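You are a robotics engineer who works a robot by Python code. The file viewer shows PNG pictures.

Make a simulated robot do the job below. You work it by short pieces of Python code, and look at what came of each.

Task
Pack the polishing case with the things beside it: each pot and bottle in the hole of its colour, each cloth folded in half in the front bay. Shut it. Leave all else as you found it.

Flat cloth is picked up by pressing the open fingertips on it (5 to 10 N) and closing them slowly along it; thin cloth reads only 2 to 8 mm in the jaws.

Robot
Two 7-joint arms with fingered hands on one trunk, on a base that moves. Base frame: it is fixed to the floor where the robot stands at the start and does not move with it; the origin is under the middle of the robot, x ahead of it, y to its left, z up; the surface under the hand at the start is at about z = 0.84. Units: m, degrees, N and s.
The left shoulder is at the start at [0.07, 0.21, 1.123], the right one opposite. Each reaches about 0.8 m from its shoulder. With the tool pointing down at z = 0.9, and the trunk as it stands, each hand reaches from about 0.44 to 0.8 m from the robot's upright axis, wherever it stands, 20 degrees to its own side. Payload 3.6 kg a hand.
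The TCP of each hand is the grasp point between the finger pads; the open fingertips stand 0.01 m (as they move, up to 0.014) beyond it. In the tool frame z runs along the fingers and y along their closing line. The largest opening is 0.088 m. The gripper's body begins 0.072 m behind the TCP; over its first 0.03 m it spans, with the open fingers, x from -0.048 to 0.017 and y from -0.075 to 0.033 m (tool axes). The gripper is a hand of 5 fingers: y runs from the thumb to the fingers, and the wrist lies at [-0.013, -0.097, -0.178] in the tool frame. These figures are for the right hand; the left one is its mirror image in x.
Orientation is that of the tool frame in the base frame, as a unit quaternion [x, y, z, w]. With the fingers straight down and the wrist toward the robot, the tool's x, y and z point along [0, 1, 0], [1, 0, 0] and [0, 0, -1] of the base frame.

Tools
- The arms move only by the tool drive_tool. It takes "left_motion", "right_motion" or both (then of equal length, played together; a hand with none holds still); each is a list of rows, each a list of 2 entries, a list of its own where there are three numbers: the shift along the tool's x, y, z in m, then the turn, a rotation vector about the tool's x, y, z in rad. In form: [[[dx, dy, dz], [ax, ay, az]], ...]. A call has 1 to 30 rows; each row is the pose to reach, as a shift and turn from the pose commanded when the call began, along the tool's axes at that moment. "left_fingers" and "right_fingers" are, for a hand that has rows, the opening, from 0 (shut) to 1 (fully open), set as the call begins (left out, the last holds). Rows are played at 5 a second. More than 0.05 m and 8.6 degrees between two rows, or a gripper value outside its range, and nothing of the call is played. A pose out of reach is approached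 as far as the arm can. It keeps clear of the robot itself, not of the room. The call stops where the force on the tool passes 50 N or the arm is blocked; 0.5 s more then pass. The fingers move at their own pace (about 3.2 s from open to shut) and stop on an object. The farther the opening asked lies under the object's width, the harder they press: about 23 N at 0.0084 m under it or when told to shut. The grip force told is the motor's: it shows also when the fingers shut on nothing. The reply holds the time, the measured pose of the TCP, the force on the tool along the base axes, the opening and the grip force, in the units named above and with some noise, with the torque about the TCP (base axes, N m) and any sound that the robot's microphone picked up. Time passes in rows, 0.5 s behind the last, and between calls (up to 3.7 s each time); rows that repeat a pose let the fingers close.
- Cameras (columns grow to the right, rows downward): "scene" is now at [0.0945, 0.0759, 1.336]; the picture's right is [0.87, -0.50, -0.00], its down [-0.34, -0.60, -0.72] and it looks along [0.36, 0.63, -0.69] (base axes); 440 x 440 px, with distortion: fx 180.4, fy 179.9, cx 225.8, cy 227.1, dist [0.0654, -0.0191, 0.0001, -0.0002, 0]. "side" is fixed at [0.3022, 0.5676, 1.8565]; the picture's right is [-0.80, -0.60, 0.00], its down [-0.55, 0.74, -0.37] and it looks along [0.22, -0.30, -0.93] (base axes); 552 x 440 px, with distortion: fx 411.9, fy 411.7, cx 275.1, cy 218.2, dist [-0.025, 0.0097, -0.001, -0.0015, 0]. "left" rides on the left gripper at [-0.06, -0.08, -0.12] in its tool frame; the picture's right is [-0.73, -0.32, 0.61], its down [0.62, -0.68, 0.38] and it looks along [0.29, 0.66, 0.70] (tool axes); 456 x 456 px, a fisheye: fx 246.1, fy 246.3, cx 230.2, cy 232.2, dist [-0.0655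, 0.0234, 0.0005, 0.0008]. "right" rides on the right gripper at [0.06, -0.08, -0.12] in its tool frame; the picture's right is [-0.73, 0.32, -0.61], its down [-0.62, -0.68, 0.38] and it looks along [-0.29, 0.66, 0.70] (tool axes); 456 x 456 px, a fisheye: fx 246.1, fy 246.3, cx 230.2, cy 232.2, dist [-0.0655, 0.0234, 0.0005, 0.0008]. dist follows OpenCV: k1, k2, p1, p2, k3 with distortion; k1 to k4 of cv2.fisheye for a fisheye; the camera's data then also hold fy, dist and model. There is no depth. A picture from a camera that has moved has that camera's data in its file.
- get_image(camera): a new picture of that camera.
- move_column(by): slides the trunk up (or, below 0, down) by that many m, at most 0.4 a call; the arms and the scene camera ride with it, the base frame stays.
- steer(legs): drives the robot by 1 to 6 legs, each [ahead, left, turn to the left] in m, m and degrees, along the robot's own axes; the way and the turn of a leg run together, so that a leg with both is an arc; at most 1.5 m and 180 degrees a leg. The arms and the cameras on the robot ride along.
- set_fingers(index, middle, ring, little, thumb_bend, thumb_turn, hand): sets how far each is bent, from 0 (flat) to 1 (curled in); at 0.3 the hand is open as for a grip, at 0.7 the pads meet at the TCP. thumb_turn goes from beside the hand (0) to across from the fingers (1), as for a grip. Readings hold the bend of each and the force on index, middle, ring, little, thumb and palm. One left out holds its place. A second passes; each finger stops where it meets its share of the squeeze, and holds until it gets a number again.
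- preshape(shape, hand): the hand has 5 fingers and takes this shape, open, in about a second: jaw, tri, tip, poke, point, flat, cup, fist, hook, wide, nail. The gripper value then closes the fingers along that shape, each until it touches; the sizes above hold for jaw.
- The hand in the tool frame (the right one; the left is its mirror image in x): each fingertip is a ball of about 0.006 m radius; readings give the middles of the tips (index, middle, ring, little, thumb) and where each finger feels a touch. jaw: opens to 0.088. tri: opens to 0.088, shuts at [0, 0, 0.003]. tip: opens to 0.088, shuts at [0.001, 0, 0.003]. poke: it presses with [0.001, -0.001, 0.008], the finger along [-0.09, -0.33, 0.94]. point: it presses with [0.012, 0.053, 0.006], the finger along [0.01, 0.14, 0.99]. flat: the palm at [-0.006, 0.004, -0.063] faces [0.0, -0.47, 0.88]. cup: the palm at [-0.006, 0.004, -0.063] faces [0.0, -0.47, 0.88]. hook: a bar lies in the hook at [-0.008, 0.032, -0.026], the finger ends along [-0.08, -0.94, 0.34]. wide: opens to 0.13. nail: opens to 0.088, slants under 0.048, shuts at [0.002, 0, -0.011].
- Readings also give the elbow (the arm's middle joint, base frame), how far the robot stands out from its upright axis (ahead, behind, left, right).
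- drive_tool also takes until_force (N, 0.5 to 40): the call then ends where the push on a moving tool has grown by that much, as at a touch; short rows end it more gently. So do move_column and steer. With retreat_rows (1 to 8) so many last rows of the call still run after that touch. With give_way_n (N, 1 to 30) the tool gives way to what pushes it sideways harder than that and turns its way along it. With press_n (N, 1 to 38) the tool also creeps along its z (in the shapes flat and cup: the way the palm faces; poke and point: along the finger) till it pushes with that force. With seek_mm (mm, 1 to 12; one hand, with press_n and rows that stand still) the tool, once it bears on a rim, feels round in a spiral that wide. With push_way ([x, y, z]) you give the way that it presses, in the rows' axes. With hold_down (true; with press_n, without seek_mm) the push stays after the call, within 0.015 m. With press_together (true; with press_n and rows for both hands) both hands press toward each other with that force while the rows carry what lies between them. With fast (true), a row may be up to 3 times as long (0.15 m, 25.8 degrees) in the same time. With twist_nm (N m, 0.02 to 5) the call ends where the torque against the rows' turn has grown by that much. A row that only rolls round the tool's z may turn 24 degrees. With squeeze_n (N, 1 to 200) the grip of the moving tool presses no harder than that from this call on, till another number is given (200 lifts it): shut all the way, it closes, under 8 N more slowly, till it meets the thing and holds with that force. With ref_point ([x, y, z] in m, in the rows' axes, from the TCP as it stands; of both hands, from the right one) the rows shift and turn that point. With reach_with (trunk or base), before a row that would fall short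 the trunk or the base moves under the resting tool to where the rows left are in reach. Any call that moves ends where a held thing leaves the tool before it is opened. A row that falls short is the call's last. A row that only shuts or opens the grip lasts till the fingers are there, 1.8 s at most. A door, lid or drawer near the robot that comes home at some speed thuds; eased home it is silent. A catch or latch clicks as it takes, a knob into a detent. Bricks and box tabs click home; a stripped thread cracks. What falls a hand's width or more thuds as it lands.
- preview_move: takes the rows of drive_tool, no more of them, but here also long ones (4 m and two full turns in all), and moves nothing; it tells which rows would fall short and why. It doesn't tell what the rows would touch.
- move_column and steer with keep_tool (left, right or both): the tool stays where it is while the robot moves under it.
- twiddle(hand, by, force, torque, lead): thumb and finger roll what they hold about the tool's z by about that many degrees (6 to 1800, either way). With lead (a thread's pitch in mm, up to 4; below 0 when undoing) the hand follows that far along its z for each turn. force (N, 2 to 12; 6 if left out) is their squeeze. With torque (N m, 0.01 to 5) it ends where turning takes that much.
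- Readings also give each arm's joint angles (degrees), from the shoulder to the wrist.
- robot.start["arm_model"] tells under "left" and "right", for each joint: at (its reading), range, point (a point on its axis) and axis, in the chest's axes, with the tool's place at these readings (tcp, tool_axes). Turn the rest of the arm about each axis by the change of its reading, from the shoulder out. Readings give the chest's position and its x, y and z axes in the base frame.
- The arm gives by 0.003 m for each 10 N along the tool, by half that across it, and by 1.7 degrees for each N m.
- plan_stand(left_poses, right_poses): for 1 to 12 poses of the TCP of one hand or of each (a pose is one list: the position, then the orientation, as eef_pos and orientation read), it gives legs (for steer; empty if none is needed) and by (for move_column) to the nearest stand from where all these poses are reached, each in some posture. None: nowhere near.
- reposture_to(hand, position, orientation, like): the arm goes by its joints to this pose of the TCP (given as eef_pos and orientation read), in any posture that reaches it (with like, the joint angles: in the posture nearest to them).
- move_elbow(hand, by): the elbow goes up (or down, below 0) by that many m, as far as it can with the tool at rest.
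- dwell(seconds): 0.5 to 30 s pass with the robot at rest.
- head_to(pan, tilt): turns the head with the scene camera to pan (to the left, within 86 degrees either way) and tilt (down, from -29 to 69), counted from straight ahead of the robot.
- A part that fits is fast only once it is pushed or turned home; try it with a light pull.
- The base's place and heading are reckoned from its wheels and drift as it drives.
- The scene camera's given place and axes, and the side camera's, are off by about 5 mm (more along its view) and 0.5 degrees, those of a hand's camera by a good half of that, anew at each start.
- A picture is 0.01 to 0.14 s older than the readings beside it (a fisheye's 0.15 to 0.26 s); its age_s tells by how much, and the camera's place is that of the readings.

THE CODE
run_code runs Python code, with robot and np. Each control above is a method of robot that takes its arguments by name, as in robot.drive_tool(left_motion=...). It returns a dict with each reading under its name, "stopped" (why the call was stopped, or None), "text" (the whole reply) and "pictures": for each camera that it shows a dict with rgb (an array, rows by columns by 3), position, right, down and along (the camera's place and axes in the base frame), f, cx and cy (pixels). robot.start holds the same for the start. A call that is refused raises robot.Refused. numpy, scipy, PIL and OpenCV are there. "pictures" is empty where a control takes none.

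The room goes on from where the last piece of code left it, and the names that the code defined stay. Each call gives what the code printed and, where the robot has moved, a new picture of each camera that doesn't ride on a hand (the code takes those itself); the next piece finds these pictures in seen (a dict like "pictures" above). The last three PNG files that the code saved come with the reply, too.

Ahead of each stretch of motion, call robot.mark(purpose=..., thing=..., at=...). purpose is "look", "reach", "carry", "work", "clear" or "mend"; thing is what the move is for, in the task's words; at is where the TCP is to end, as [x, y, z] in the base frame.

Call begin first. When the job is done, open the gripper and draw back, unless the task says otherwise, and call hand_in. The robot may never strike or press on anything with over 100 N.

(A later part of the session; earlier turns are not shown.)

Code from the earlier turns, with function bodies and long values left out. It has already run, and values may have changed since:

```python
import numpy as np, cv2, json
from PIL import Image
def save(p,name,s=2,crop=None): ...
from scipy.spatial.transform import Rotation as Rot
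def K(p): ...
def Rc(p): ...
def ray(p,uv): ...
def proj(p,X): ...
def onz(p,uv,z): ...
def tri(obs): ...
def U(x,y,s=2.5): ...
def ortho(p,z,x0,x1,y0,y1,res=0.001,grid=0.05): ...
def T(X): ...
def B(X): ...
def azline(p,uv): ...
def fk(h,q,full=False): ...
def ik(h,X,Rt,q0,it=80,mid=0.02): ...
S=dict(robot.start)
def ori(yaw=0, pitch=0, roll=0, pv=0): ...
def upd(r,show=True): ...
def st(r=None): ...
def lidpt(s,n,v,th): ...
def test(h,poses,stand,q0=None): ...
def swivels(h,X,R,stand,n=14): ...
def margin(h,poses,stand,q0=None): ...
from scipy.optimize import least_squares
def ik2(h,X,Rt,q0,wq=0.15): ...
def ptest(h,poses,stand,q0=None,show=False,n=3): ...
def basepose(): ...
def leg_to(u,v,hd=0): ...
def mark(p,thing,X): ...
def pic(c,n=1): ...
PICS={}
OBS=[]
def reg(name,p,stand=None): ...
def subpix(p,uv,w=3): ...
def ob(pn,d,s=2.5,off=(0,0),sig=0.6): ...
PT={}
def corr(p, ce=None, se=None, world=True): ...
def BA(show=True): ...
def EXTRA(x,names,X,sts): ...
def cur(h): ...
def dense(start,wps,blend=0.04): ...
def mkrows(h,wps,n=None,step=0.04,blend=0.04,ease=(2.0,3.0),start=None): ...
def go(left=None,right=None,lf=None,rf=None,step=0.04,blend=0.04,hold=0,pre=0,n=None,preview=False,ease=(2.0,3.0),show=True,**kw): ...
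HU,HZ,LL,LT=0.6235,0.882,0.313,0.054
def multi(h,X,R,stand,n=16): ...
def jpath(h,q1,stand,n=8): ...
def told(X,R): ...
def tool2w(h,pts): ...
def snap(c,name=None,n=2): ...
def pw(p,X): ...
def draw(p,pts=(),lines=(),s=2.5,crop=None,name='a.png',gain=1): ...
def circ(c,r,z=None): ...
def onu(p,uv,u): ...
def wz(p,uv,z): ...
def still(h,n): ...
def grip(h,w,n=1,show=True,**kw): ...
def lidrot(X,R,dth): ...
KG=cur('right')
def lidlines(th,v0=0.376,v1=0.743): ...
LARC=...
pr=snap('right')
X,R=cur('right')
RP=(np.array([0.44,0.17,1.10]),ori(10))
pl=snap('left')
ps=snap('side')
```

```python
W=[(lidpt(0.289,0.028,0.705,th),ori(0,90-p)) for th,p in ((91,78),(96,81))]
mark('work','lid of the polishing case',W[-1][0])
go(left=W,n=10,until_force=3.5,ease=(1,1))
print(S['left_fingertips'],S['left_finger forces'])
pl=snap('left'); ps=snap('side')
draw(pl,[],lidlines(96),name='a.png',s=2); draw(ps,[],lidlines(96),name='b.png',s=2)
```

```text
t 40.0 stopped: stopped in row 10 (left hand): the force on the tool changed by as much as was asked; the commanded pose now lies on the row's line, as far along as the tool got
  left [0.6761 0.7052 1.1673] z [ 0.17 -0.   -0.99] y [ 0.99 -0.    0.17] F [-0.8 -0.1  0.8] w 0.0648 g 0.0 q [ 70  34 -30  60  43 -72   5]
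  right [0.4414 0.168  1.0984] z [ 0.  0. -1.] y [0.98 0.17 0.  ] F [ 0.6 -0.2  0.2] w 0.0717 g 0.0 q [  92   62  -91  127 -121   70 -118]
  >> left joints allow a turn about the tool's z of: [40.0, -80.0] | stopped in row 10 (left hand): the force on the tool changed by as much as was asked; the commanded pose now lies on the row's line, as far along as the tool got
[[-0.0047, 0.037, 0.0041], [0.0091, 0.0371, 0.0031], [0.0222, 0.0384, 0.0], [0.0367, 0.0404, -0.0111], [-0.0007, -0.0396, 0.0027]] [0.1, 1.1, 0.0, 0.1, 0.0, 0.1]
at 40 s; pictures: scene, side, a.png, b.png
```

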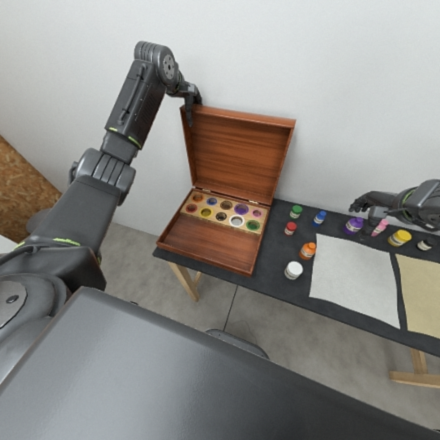

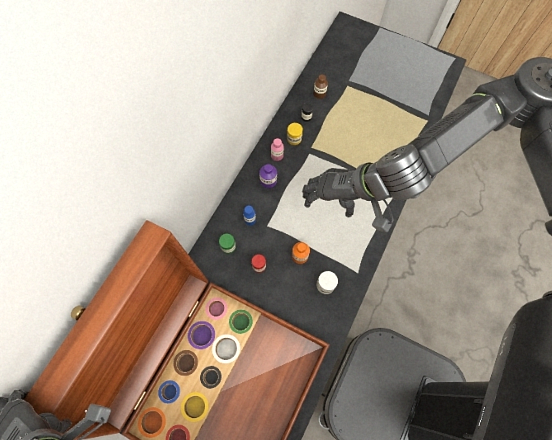

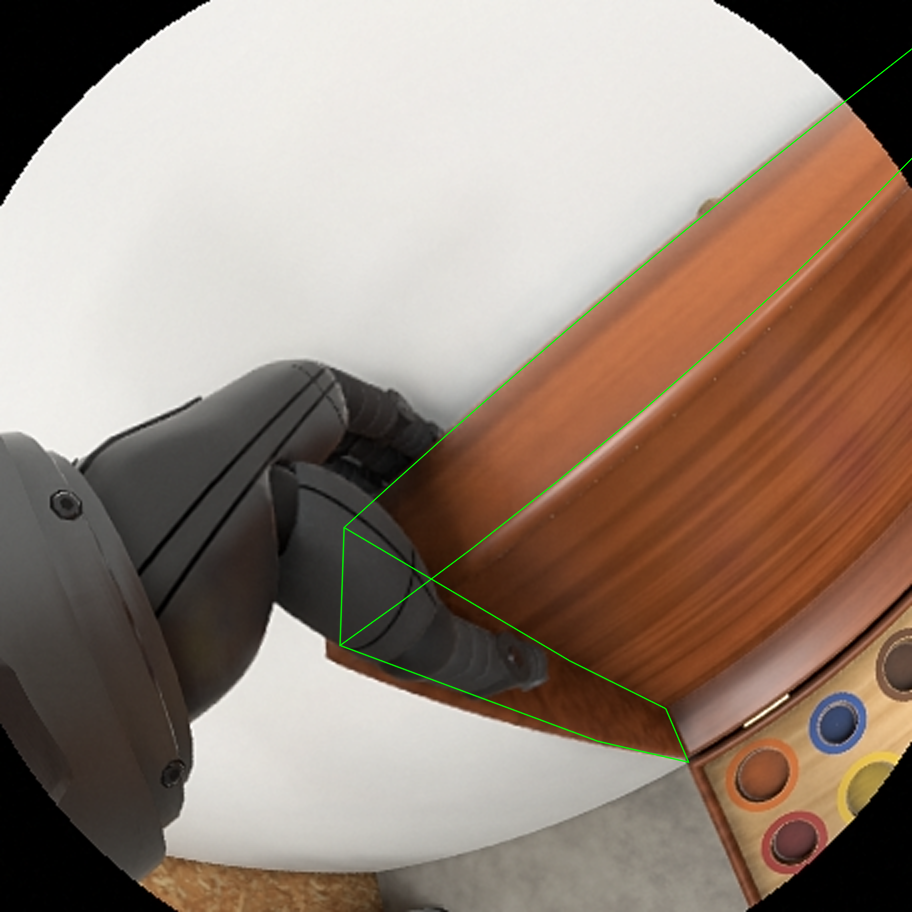

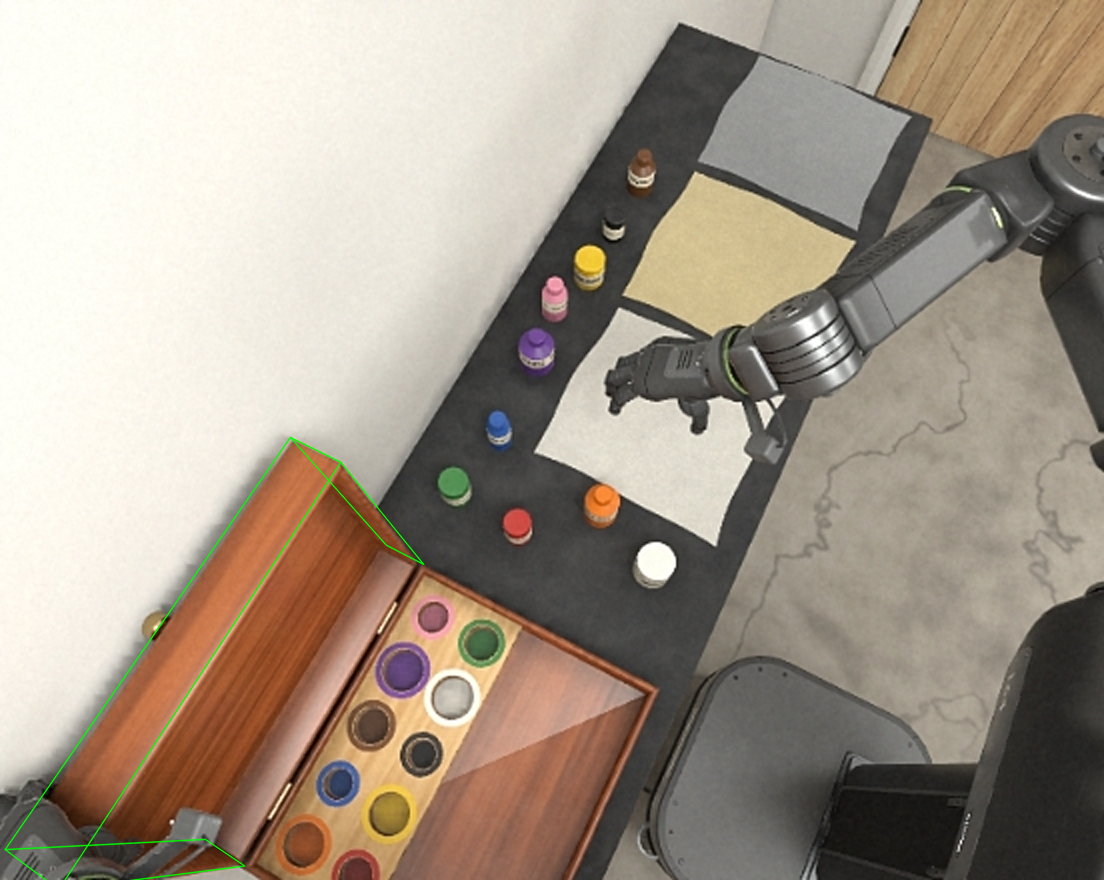

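```python
ps=snap('side','side4',6); pl=snap('left','left4',4); pc=snap('scene','scene4',4); pr=snap('right','right4',4)
def wortho(p,z,u0,u1,v0,v1,res=0.0005,grid=0.02,gain=1,lines=(),pts=()):
    us=np.arange(u1,u0,-res); vs=np.arange(v1,v0,-res); V,Uu=np.meshgrid(vs,us)
    uv=pw(p,np.c_[Uu.ravel(),V.ravel(),np.full(Uu.size,z)]).astype(np.float32).reshape(Uu.shape+(2,))
    im=np.ascontiguousarray(cv2.remap(np.asarray(p['rgb']),uv[...,0],uv[...,1],cv2.INTER_CUBIC))
    if gain!=1: im=np.clip(255*(im/255.)**(1/gain),0,255).astype(np.uint8)
    if grid:
        ov=im.copy()
        for x in np.arange(np.ceil(u0/grid-1e-6)*grid,u1,grid):
            r=int(round((u1-x)/res)); cv2.line(ov,(0,r),(im.shape[1],r),(0,255,255),1)
            for m in(im,ov): cv2.putText(m,'%.2f'%x,(2,r-2),0,.38,(255,255,0),1)
        for y in np.arange(np.ceil(v0/grid-1e-6)*grid,v1,grid):
            c=int(round((v1-y)/res)); cv2.line(ov,(c,0),(c,im.shape[0]),(0,255,255),1)
            for m in(im,ov): cv2.putText(m,'%.2f'%y,(c+2,12),0,.38,(255,255,0),1)
        im=cv2.addWeighted(im,.8,ov,.2,0)
    for L in lines:
        L=np.array(L); cv2.polylines(im,[np.round(np.c_[(v1-L[:,1])/res,(u1-L[:,0])/res]*16).astype(np.int32)],False,(0,255,0),1,cv2.LINE_AA,4)
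    for X in pts: cv2.drawMarker(im,(int(round((v1-X[1])/res)),int(round((u1-X[0])/res))),(255,0,0),cv2.MARKER_CROSS,9,1)
    return im
def put(im,n): Image.fromarray(im).save(n)
put(wortho(ps,0.87,0.29,0.65,0.35,0.77,res=0.0004),'a.png')
draw(pl,s=8,crop=(330,290,456,456),name='b.png')
draw(pr,s=2.5,name='c.png')
```

```text
at 40 s; pictures: a.png, b.png, c.png
```

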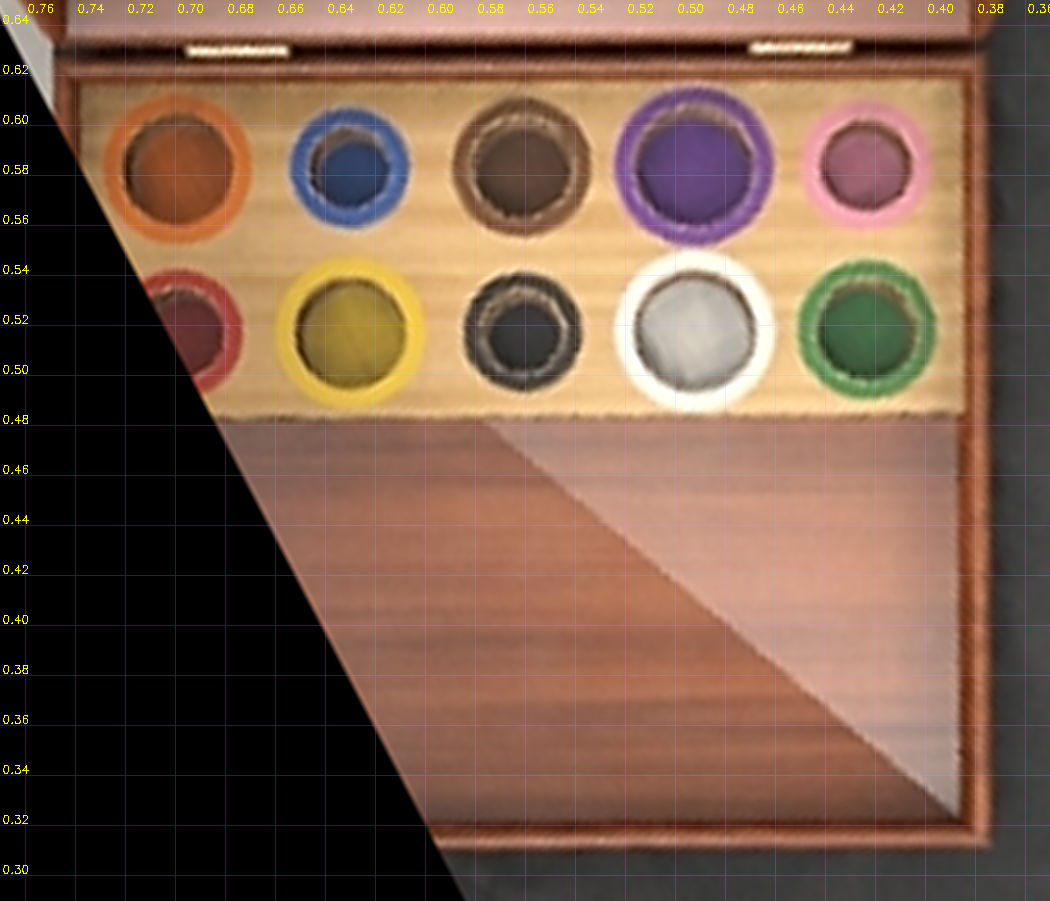

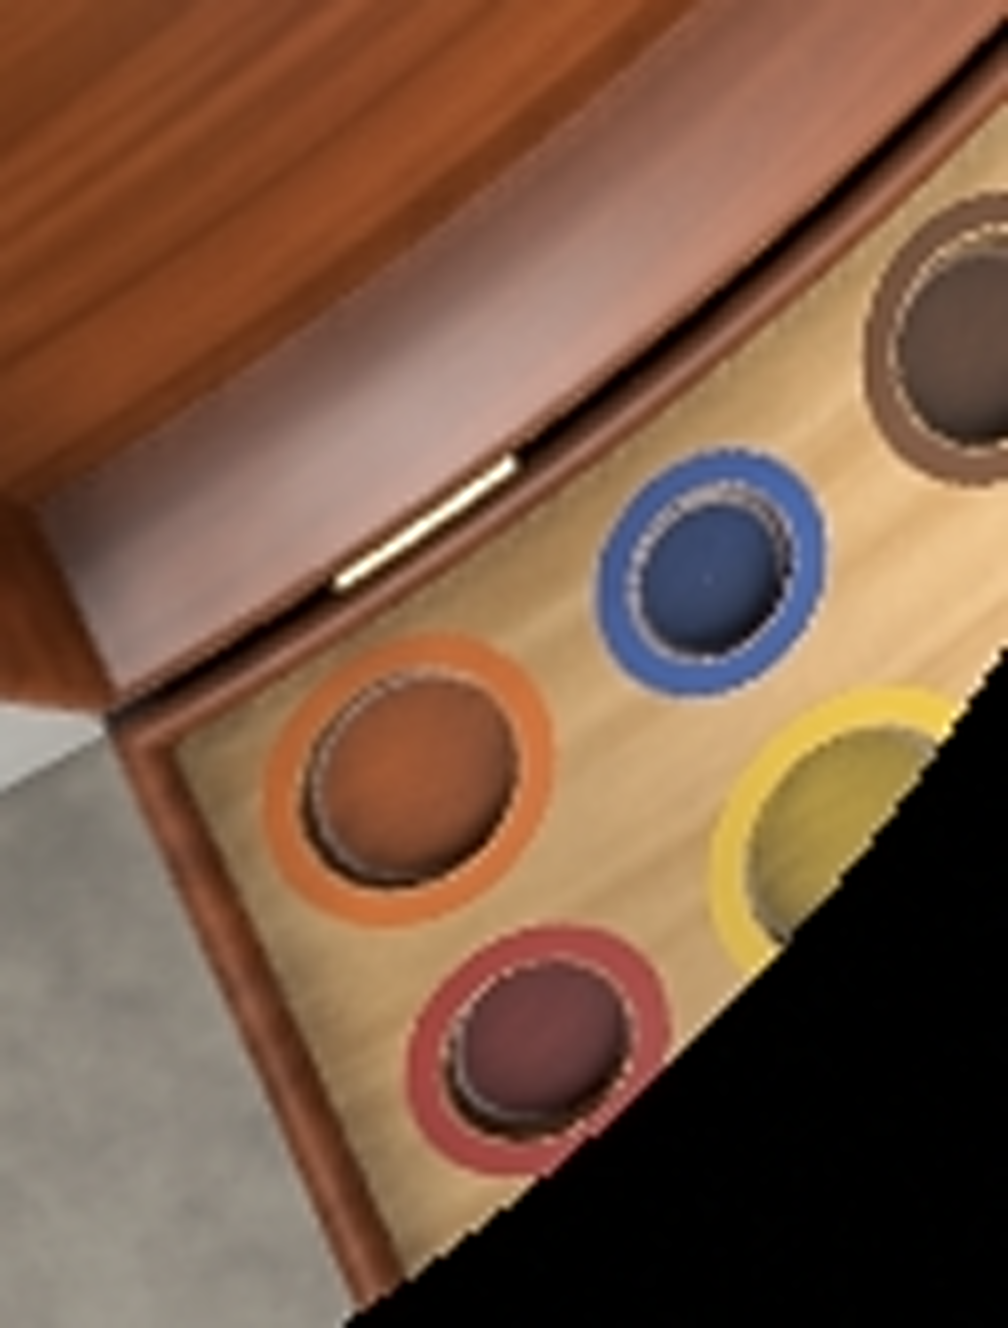

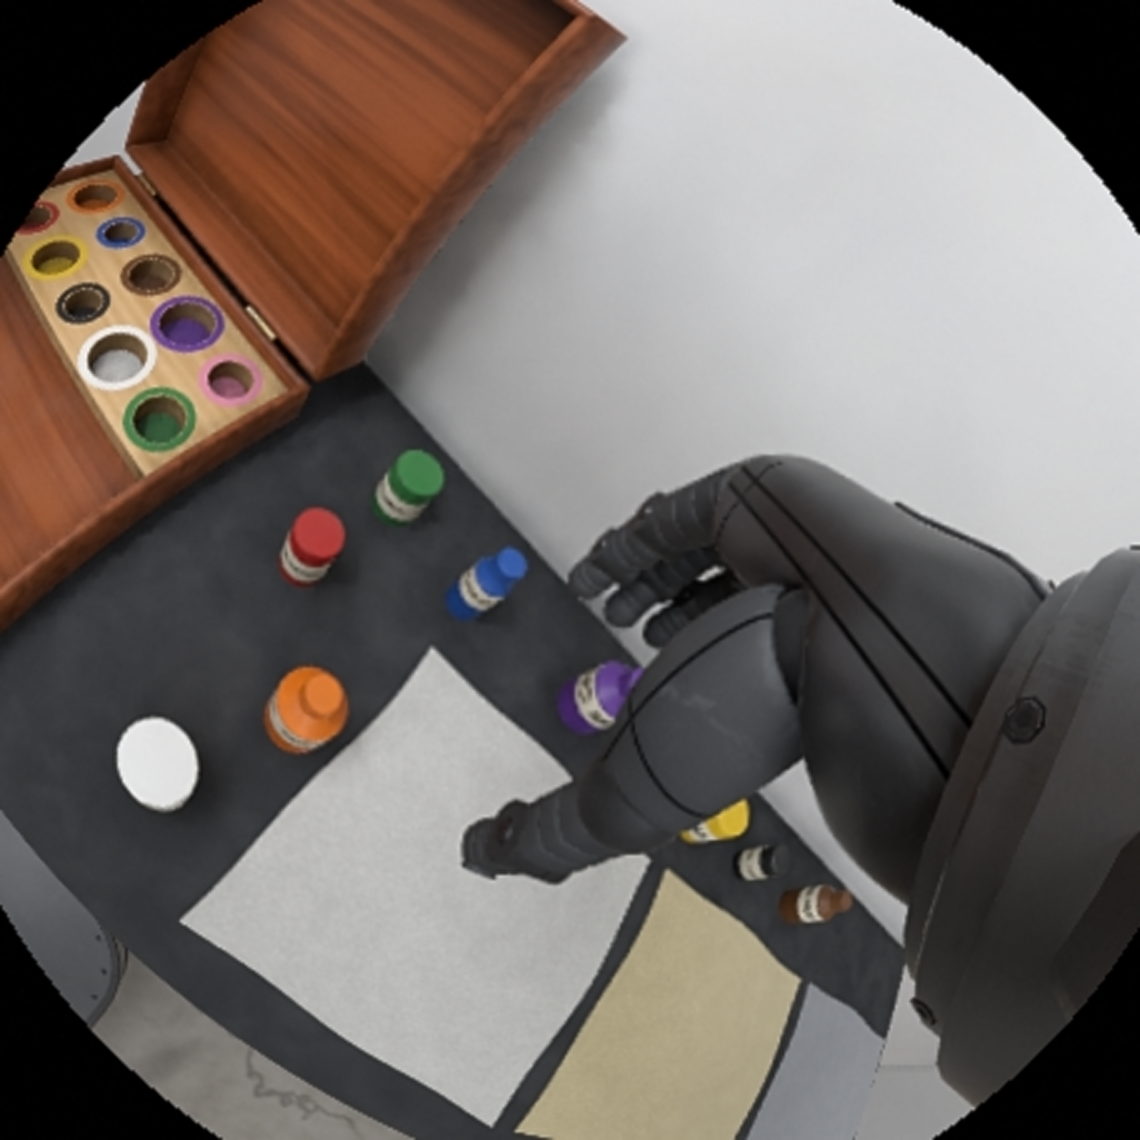

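```python
from scipy.ndimage import map_coordinates, gaussian_filter1d
def sample(p,X):
    uv=pw(p,X).reshape(-1,2); im=np.asarray(p['rgb']).astype(float)
    return np.stack([map_coordinates(im[...,c],[uv[:,1],uv[:,0]],order=1,mode='nearest') for c in range(3)],-1),uv
def valid(p,uv):
    h,w=p['rgb'].shape[:2]; ok=(uv[...,0]>1)&(uv[...,0]<w-2)&(uv[...,1]>1)&(uv[...,1]<h-2)
    if p['model']=='fisheye': ok&=np.hypot(uv[...,0]-p['cx'],uv[...,1]-p['cy'])<258
    return ok
def fitcirc(p,c,r,z,win=0.004,fixr=False,iters=3,mask=None,inside=None):
    c=np.array(c[:2],float); t=np.linspace(0,2*np.pi,72,endpoint=False); D=np.c_[np.cos(t),np.sin(t)]
    for it in range(iters):
        w=win if it==0 else min(win,0.003); ds=np.linspace(-w,w,33)
        XY=c+D[:,None,:]*(r+ds)[None,:,None]; col,uv=sample(p,np.c_[XY.reshape(-1,2),np.full(72*33,z)])
        col=col.reshape(72,33,3); ok=valid(p,uv).reshape(72,33).all(1)
        if mask is not None: ok&=mask(t)
        g=gaussian_filter1d(col,2,axis=1,order=1,mode='nearest')
        if ok.sum()<20: return None
        if it==0 and inside is not None: dirn=np.median(col[ok,-2],0)-np.array(inside)
        else: dirn=np.median(col[ok,-3]-col[ok,2],0)
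        gs=g@(dirn/np.linalg.norm(dirn)); j=gs.argmax(1); st_=gs.max(1)
        wts=np.clip(gs-0.5*st_[:,None],0,None)*(abs(np.arange(33)[None]-j[:,None])<7); d=(wts*ds).sum(1)/(wts.sum(1)+1e-9)
        ok&=(j>1)&(j<31)&(st_>0.35*np.median(st_[ok]))
        if ok.sum()<15: return None
        E=c+D[ok]*(r+d[ok])[:,None]
        f=lambda x:(np.linalg.norm(E-x[:2],axis=1)-(r if fixr else x[2]))*1000
        res=least_squares(f,np.r_[c,r],loss='cauchy',f_scale=0.4,x_scale=1e-3); c=res.x[:2]; r=r if fixr else res.x[2]
    return c,r,int((abs(res.fun)<0.8).sum()),float(np.median(abs(res.fun)))
HN=[['orange','blue','brown','purple','pink'],['red','yellow','black','white','green']]
HR=dict(orange=.030,blue=.0245,brown=.028,purple=.032,pink=.026,red=.026,yellow=.030,black=.024,white=.032,green=.028)
HOLE={n:np.array([(0.583,0.517)[i],0.699-0.069*j,0.87]) for i in range(2) for j,n in enumerate(HN[i])}
for z in (0.866,0.872):
  print(z)
  for n in HOLE:
    print(n,[(pn[:2],)+((f[0].round(4).tolist(),round(float(f[1]),4),f[2]) if f else ()) for pn in('side4','left4','right4') for f in [fitcirc(PICS[pn],HOLE[n],HR[n],z)]])
```

```text
0.866
orange [('si', [0.5831, 0.6999], 0.0299, 62), ('le', [0.5814, 0.6985], 0.03, 69), ('ri', [0.5838, 0.7048], 0.0302, 49)]
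blue [('si', [0.5836, 0.6306], 0.0238, 69), ('le', [0.5818, 0.629], 0.0239, 72), ('ri', [0.584, 0.6353], 0.0238, 65)]
brown [('si', [0.5839, 0.5616], 0.0278, 69), ('le', [0.5819, 0.5592], 0.0283, 37), ('ri', [0.5843, 0.5657], 0.0279, 61)]
purple [('si', [0.5844, 0.4923], 0.0318, 72), ('le',), ('ri', [0.5843, 0.4959], 0.032, 64)]
pink [('si', [0.5856, 0.4232], 0.0262, 49), ('le',), ('ri', [0.585, 0.4265], 0.0263, 54)]
red [('si', [0.5169, 0.6996], 0.0259, 36), ('le', [0.515, 0.6981], 0.026, 45), ('ri', [0.5168, 0.7045], 0.0259, 16)]
yellow [('si', [0.5173, 0.6304], 0.0301, 65), ('le', [0.5158, 0.6288], 0.0297, 27), ('ri', [0.5167, 0.6349], 0.0308, 57)]
black [('si', [0.518, 0.5613], 0.0237, 69), ('le',), ('ri', [0.5173, 0.565], 0.0238, 65)]
white [('si', [0.5183, 0.4922], 0.0323, 59), ('le',), ('ri', [0.5176, 0.4954], 0.0325, 57)]
green [('si', [0.5187, 0.423], 0.0278, 70), ('le',), ('ri', [0.5178, 0.4257], 0.028, 71)]
0.872
orange [('si', [0.5819, 0.6988], 0.0297, 62), ('le', [0.5814, 0.6977], 0.0296, 69), ('ri', [0.5799, 0.6965], 0.0297, 49)]
blue [('si', [0.5824, 0.6299], 0.0237, 69), ('le', [0.5818, 0.6292], 0.0236, 72), ('ri', [0.58, 0.6281], 0.0234, 65)]
brown [('si', [0.5827, 0.5613], 0.0277, 69), ('le', [0.5819, 0.5605], 0.0279, 37), ('ri', [0.5804, 0.5597], 0.0274, 62)]
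purple [('si', [0.5832, 0.4925], 0.0316, 72), ('le',), ('ri', [0.5803, 0.491], 0.0314, 64)]
pink [('si', [0.5845, 0.4237], 0.026, 51), ('le',), ('ri', [0.581, 0.4228], 0.0258, 55)]
red [('si', [0.5161, 0.6985], 0.0258, 36), ('le', [0.516, 0.6973], 0.0256, 45), ('ri', [0.513, 0.6967], 0.0265, 21)]
yellow [('si', [0.5166, 0.6297], 0.0299, 65), ('le', [0.5167, 0.629], 0.0292, 27), ('ri', [0.514, 0.6278], 0.0303, 58)]
black [('si', [0.5172, 0.561], 0.0236, 69), ('le',), ('ri', [0.5145, 0.559], 0.0234, 65)]
white [('si', [0.5175, 0.4923], 0.0321, 59), ('le',), ('ri', [0.5147, 0.4906], 0.032, 59)]
green [('si', [0.5179, 0.4236], 0.0276, 70), ('le',), ('ri', [0.515, 0.4221], 0.0275, 71)]
at 40 s; pictures: none, as the robot has not moved
```

```python
def addrings(pn,names=None,z=0.871,minpts=45,sig=0.3):
    for n in (names or HOLE):
        f=fitcirc(PICS[pn],HOLE[n],HR[n],z)
        if f and f[2]>=minpts and abs(f[1]-HR[n])<0.001: OBS.append((pn,'h_'+n,pw(PICS[pn],np.r_[f[0],z]),sig))
for pn in('side4','left4','right4'): addrings(pn)
ob('right4',dict(wBL=(432,647),wFL=(179,920),wFR=(494,1127),wBR=(651,857),yBL=(667,869),yBR=(802,982),gBL=(808,985),green=(419,474),red=(318,532),white=(158,762),orange=(323,691),blue=(512,564)))
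ob('right2',dict(knob=(445,732),cFL=(351,316),cBR=(786,973),l1=(672,883),l2=(631,899)))
ob('left2',dict(cBL=(892,697),tBL=(921,762)))
def EXTRA(x,names,X,sts):
    hs=[i for i,n in enumerate(names) if n.startswith('h_')]; z=X[hs,2]
    return (z-z.mean())/0.0005
BA()
for n in PT:
    if n[:2]=='h_' or n in HOLE or n in('knob','wBL','wFL','wFR','wBR'): print(n,T(PT[n]))
im1=draw(PICS['right4'],s=7,crop=(90,170,225,310),name='a.png')
draw(PICS['left0'],s=7,crop=(300,30,440,190),name='b.png')
```

```text
scene [ 0.5 -0.   0.8] [ 0.02 -0.13  0.61]
side [-1.5 -1.9  6.3] [ 0.06  0.49 -0.1 ]
left [ 0.2 -0.2  2.7] [-0.03  0.26 -0.05]
right [ 1.1 -0.6  1.1] [-0.09  0.07  0.09]
stand 1 [-2.2  1.5] -0.0
scene0 rms 0.47 []
side0 rms 0.44 []
side1 rms 0.20 []
left0 rms 0.55 []
right0 rms 0.50 []
scene1 rms 0.50 []
left1 rms 0.52 []
right1 rms 0.50 []
side4 rms 0.08 []
left4 rms 0.06 []
right4 rms 0.44 []
right2 rms 0.35 []
left2 rms 0.12 []
blue [0.6284 0.1796 0.9148]
green [0.6418 0.2701 0.8898]
knob [0.334  0.5588 0.9585]
orange [0.4683 0.207  0.917 ]
pink [ 0.6551 -0.0262  0.9148]
purple [0.6403 0.0552 0.9158]
red [0.5466 0.2787 0.8929]
wBL [0.5807 0.1731 0.8432]
wBR [ 0.5765 -0.075   0.8464]
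wFL [0.3191 0.179  0.8426]
wFR [ 0.3168 -0.0702  0.8461]
white [0.3789 0.2438 0.8925]
yellow [ 0.6367 -0.0976  0.8927]
h_black [0.5184 0.5597 0.8679]
h_blue [0.5839 0.6286 0.8679]
h_brown [0.5842 0.5599 0.8679]
h_green [0.5188 0.422  0.8679]
h_orange [0.5837 0.6976 0.8679]
h_pink [0.5852 0.4224 0.8679]
h_purple [0.5843 0.491  0.8679]
h_white [0.5186 0.4909 0.8679]
h_yellow [0.5179 0.6286 0.8679]
at 40 s; pictures: a.png, b.png
```

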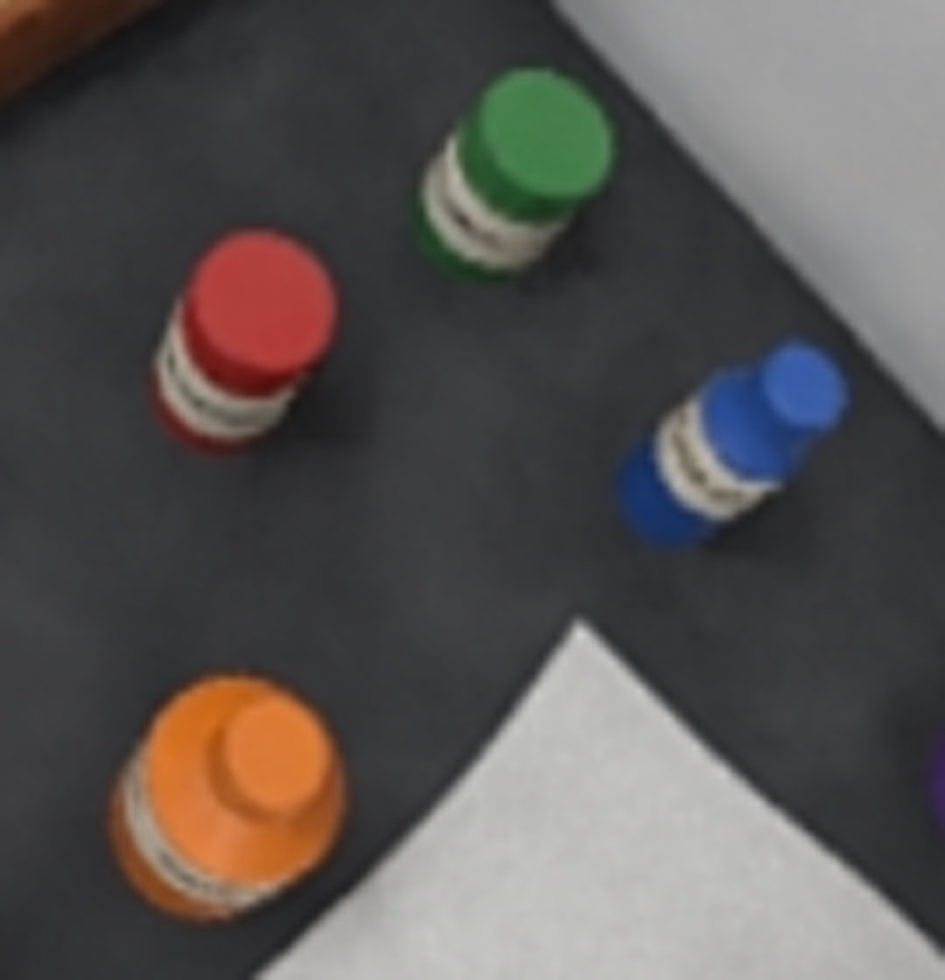

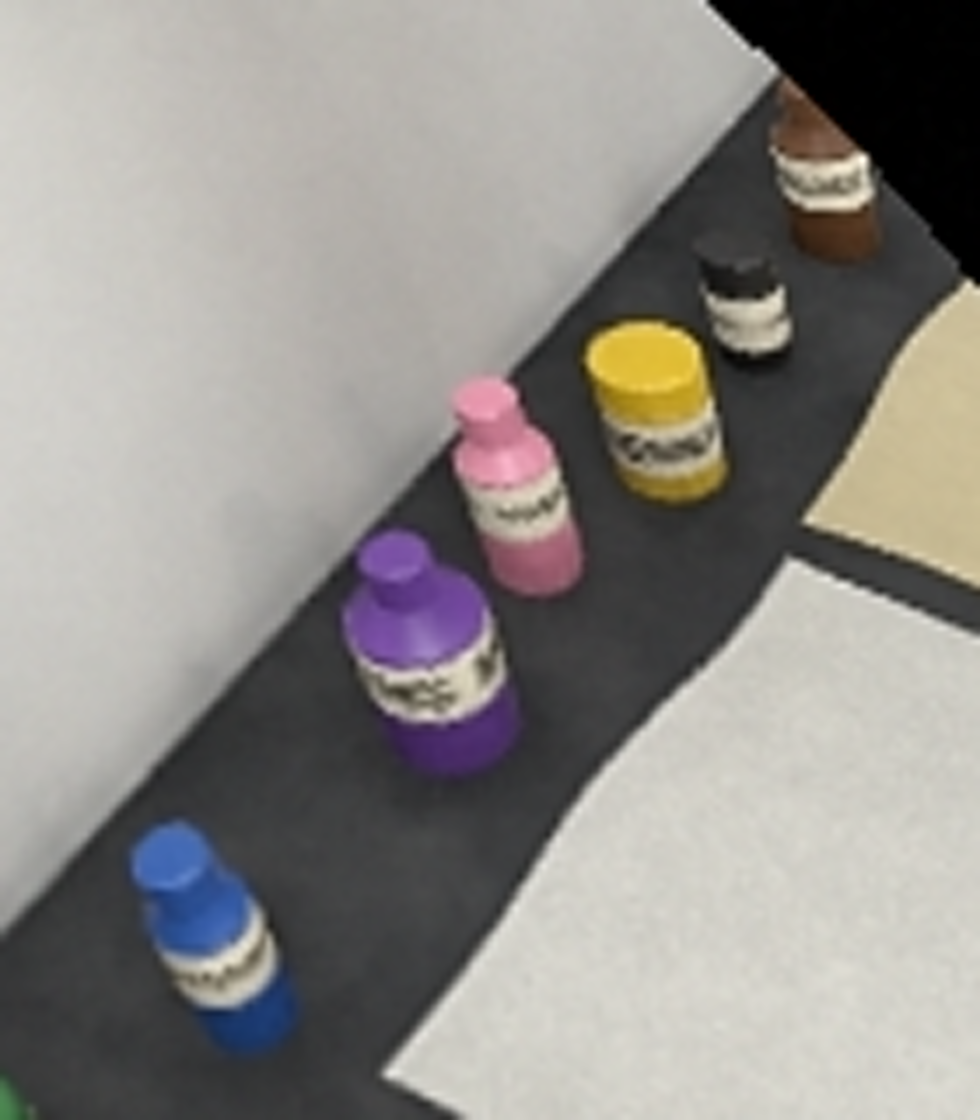

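```python
ZT=0.841
RAD={n:round(HR[n]-0.010,3) for n in HR}; RAD['blue']=0.014
BOT=set(HN[0]); OBJ={n:T(PT[n]) for n in HOLE if n in PT}
def model(n,c,z0=ZT):
    r=RAD[n]
    if n in BOT: return [circ(c,r,z0),circ(c,r,z0+0.05),circ(c,0.009,z0+0.075)]
    return [circ(c,r,z0),circ(c,r,z0+0.051)]
L=sum([model(n,OBJ[n]) for n in OBJ],[])
draw(PICS['right4'],[],L,s=6,crop=(35,170,225,335),name='a.png')
draw(PICS['left0'],[],L,s=5,crop=(275,30,445,305),name='b.png')
draw(PICS['right0'],[],L,s=6,crop=(0,195,230,345),name='c.png',gain=1.4)
```

```text
at 40 s; pictures: a.png, b.png, c.png
```

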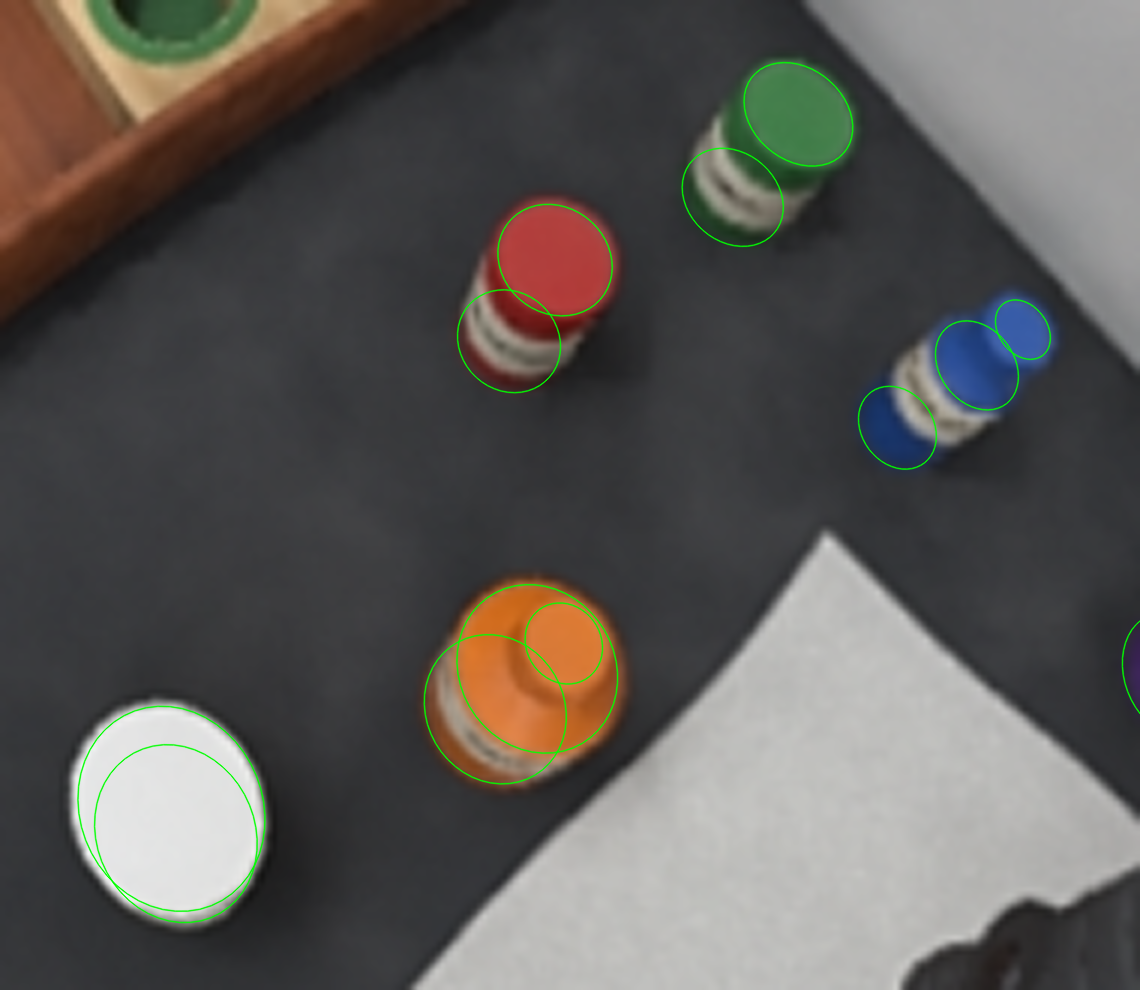

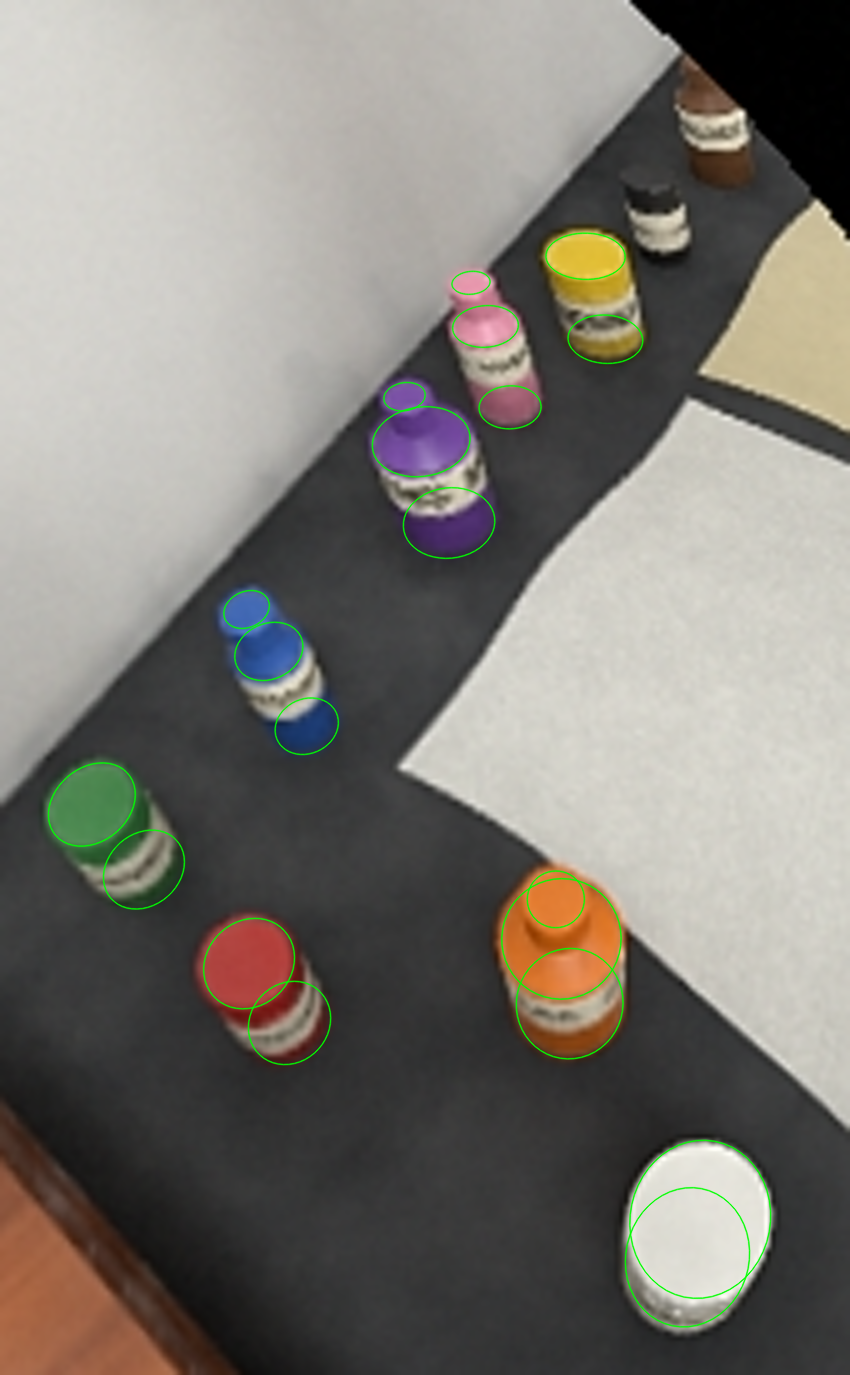

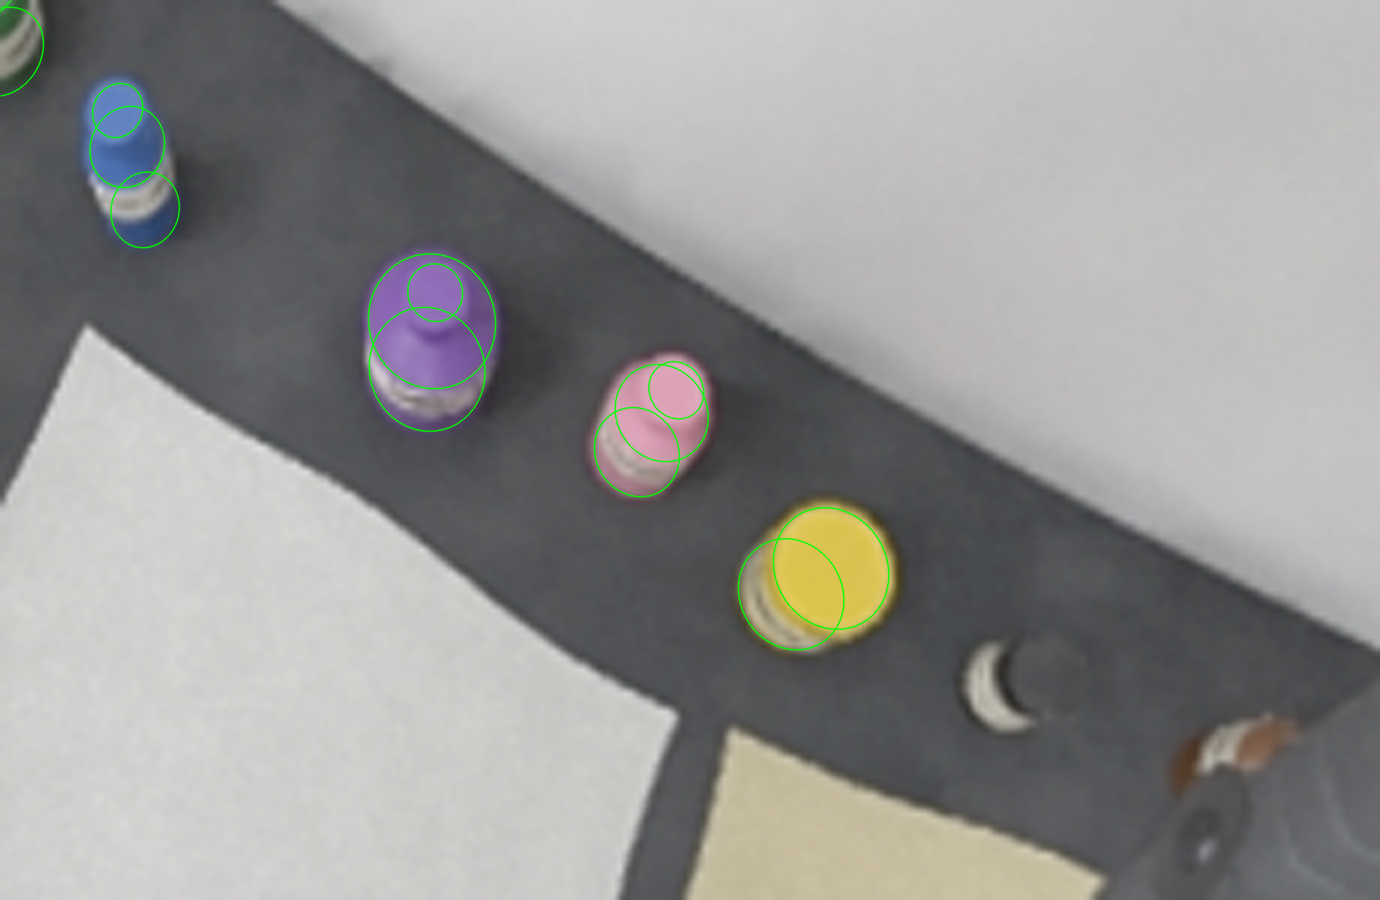

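```python
ob('side0',dict(brown=(804,194),black=(767,273)),sig=0.8); ob('right4',dict(brown=(846,900),black=(778,858)),sig=0.8); ob('right0',dict(black=(435,769)),sig=0.8); ob('right1',dict(brown=(731,945)),sig=0.8); ob('left0',dict(black=(1012,166)),sig=0.8)
BA(False)
for n in HOLE:
    OBJ[n]=T(PT[n])
    if 'h_'+n in PT: HOLE[n]=T(PT['h_'+n])
HOLE['red']=HOLE['orange']+HOLE['yellow']-HOLE['blue']
print(OBJ['black'],OBJ['brown'],HOLE['red'])
GZ={n:(0.912 if n in BOT else 0.887) for n in HOLE}
def job(h,n,yp,yh,hd=0):
    o,H=OBJ[n],HOLE[n]; z=GZ[n]
    return [([o[0],o[1],z+0.06],ori(yp-hd)),([o[0],o[1],z],ori(yp-hd)),([o[0],o[1],z+0.09],ori(yp-hd)),([H[0],H[1],z+0.09],ori(yh-hd)),([H[0],H[1],z+0.006],ori(yh-hd))]
def ptest2(h,n,yp,yh,stand,hd=0,q0=None):
    Q=Rot.from_euler('z',-hd,degrees=True).as_matrix()
    return ptest(h,[(Q@(np.array(X)-[stand[0],stand[1],0]),R) for X,R in job(h,n,yp,yh,hd)],np.array([0,0,stand[2]]),q0=q0,n=2)
for z in (1.273,1.21):
    stand=np.array([-0.04,0.348,z]); print(z)
    for h,n,yp,yh in [('right','white',25,45),('right','green',15,35),('right','pink',-15,30),('right','purple',-5,35),('left','red',-35,5),('left','orange',-45,15),('left','white',-50,-15)]:
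        print(h,n,ptest2(h,n,yp,yh,stand))
for stand,hd in [((0.034,0.324,1.22),20),((0.07,0.31,1.22),15),((0.06,0.33,1.22),25)]:
    print(stand,hd)
    for h,n,yp,yh in [('right','blue',10,50),('right','yellow',-25,55),('right','black',-33,50),('right','brown',-42,45),('right','purple',-5,40)]:
        print(h,n,ptest2(h,n,yp,yh,stand,hd))
```

```text
[ 0.6382 -0.1796  0.8886] [ 0.6432 -0.2798  0.9134] [0.5178 0.6977 0.8678]
1.273
right white [12, 4, 12, 24, 20]
right green [32, 30, 34, 34, 32]
right pink [31, 29, 32, 29, 25]
right purple [37, 38, 37, 15, 9]
left red [27, 31, 31, 35, 44]
left orange [25, 28, 28, 32, 40]
left white [19, 30, 28, 33, 38]
1.21
right white [10, 13, 8, 25, 23]
right green [30, 33, 33, 32, 34]
right pink [31, 32, 31, 27, 27]
right purple [31, 37, 30, 17, 14]
left red [25, 34, 32, 31, 39]
left orange [24, 28, 30, 28, 35]
left white [21, 31, 30, 31, 35]
(0.034, 0.324, 1.22) 20
right blue [25, 26, 22, 25, 23]
right yellow [31, 32, 27, 28, 26]
right black [35, 42, 31, 22, 32]
right brown [34, 37, 30, 27, 35]
right purple [25, 29, 21, 26, 33]
(0.07, 0.31, 1.22) 15
right blue [22, 23, 21, 16, 14]
right yellow [27, 26, 23, 19, 17]
right black [31, 34, 27, 24, 27]
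right brown [32, 42, 27, 28, 27]
right purple [22, 24, 18, 27, 32]
(0.06, 0.33, 1.22) 25
right blue [20, 21, 18, 31, 33]
right yellow [36, 28, 35, 26, 33]
right black [38, 40, 37, 19, 26]
right brown [34, 39, 33, 21, 32]
right purple [26, 25, 24, 22, 29]
at 40 s; pictures: none, as the robot has not moved
```

```python
def nm(n): return n+(' bottle' if n in BOT else ' pot')
def gr(n): return 0.0105 if n in BOT else RAD[n]+0.001
def gpose(h,n,yaw):
    R=ori(yaw); sg=-1 if h=='right' else 1
    off=np.array([sg*(0.002 if n in BOT else 0.003),0.0005,0]); o=OBJ[n]
    return np.array([o[0],o[1],GZ[n]])-R@off,R
def opening(n): return min(1,(2*gr(n)+0.022)/0.088)
UP=np.array([0,0,1.])
X,R=cur('left'); LP=(np.array([0.45,0.74,1.08]),ori(0))
G=gpose('right','green',15)
LW=[(X+[-0.0015,0,0.03],R),(X+[-0.004,0,0.065],ori(0,14)),(X+[-0.12,0.01,0.06],ori(0,14)),LP]
RW=[(G[0]+UP*0.12,G[1]),(G[0]+UP*0.04,G[1])]
go(left=LW,right=RW,preview=True,blend=0.02,step=0.035)
mark('clear','lid of the polishing case',LP[0])
go(left=LW,blend=0.02,step=0.035,ease=(4,3))
mark('reach',nm('green'),G[0])
go(right=RW,rf=opening('green'))
pr=snap('right','right5'); ps=snap('side')
draw(pr,tool2w('right',S['right_fingertips']),model('green',OBJ['green'])+model('red',OBJ['red']),name='a.png')
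draw(ps,[],lidlines(95),name='b.png',s=2)
```

```text
13 rows: every row is in reach
left fingertips at the last pose, as now bent (base frame): [[0.367, 0.8, 1.077], [0.365, 0.813, 1.078], [0.364, 0.827, 1.081], [0.364, 0.841, 1.093], [0.292, 0.792, 1.078]]
right fingertips at the last pose, as now bent (base frame): [[0.628, 0.39, 0.923], [0.634, 0.376, 0.923], [0.639, 0.364, 0.927], [0.645, 0.353, 0.94], [0.554, 0.352, 0.924]]
t 43.2 stopped: None
  left [0.4489 0.7396 1.0808] z [-0.01 -0.   -1.  ] y [ 1.    0.01 -0.01] F [ 0.1 -0.   0.1] w 0.0648 g 0.1 q [ 54  84 -54 114  67 -60  34]
  right [0.443  0.1687 1.0986] z [ 0.  0. -1.] y [0.98 0.18 0.  ] F [ 0.1 -0.6 -0.2] w 0.0717 g 0.2 q [  92   62  -91  127 -121   70 -118]
  >> left joints allow a turn about the tool's z of: [70.0, -30.0]
t 46.3 stopped: None
  left [0.4488 0.7401 1.0806] z [-0.01 -0.   -1.  ] y [ 1.    0.01 -0.01] F [-0.1  0.2  0.2] w 0.0648 g 0.1 q [ 54  84 -54 114  67 -60  34]
  right [0.6405 0.2732 0.9268] z [-0. -0. -1.] y [ 0.97  0.26 -0.  ] F [-0.3 -0.1  0.4] w 0.0612 g 0.0 q [  74   18  -95   57 -120   42 -141]
  >> right joints allow a turn about the tool's z of: [60.0, -10.0]
at 46 s; pictures: scene, side, a.png, b.png
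```

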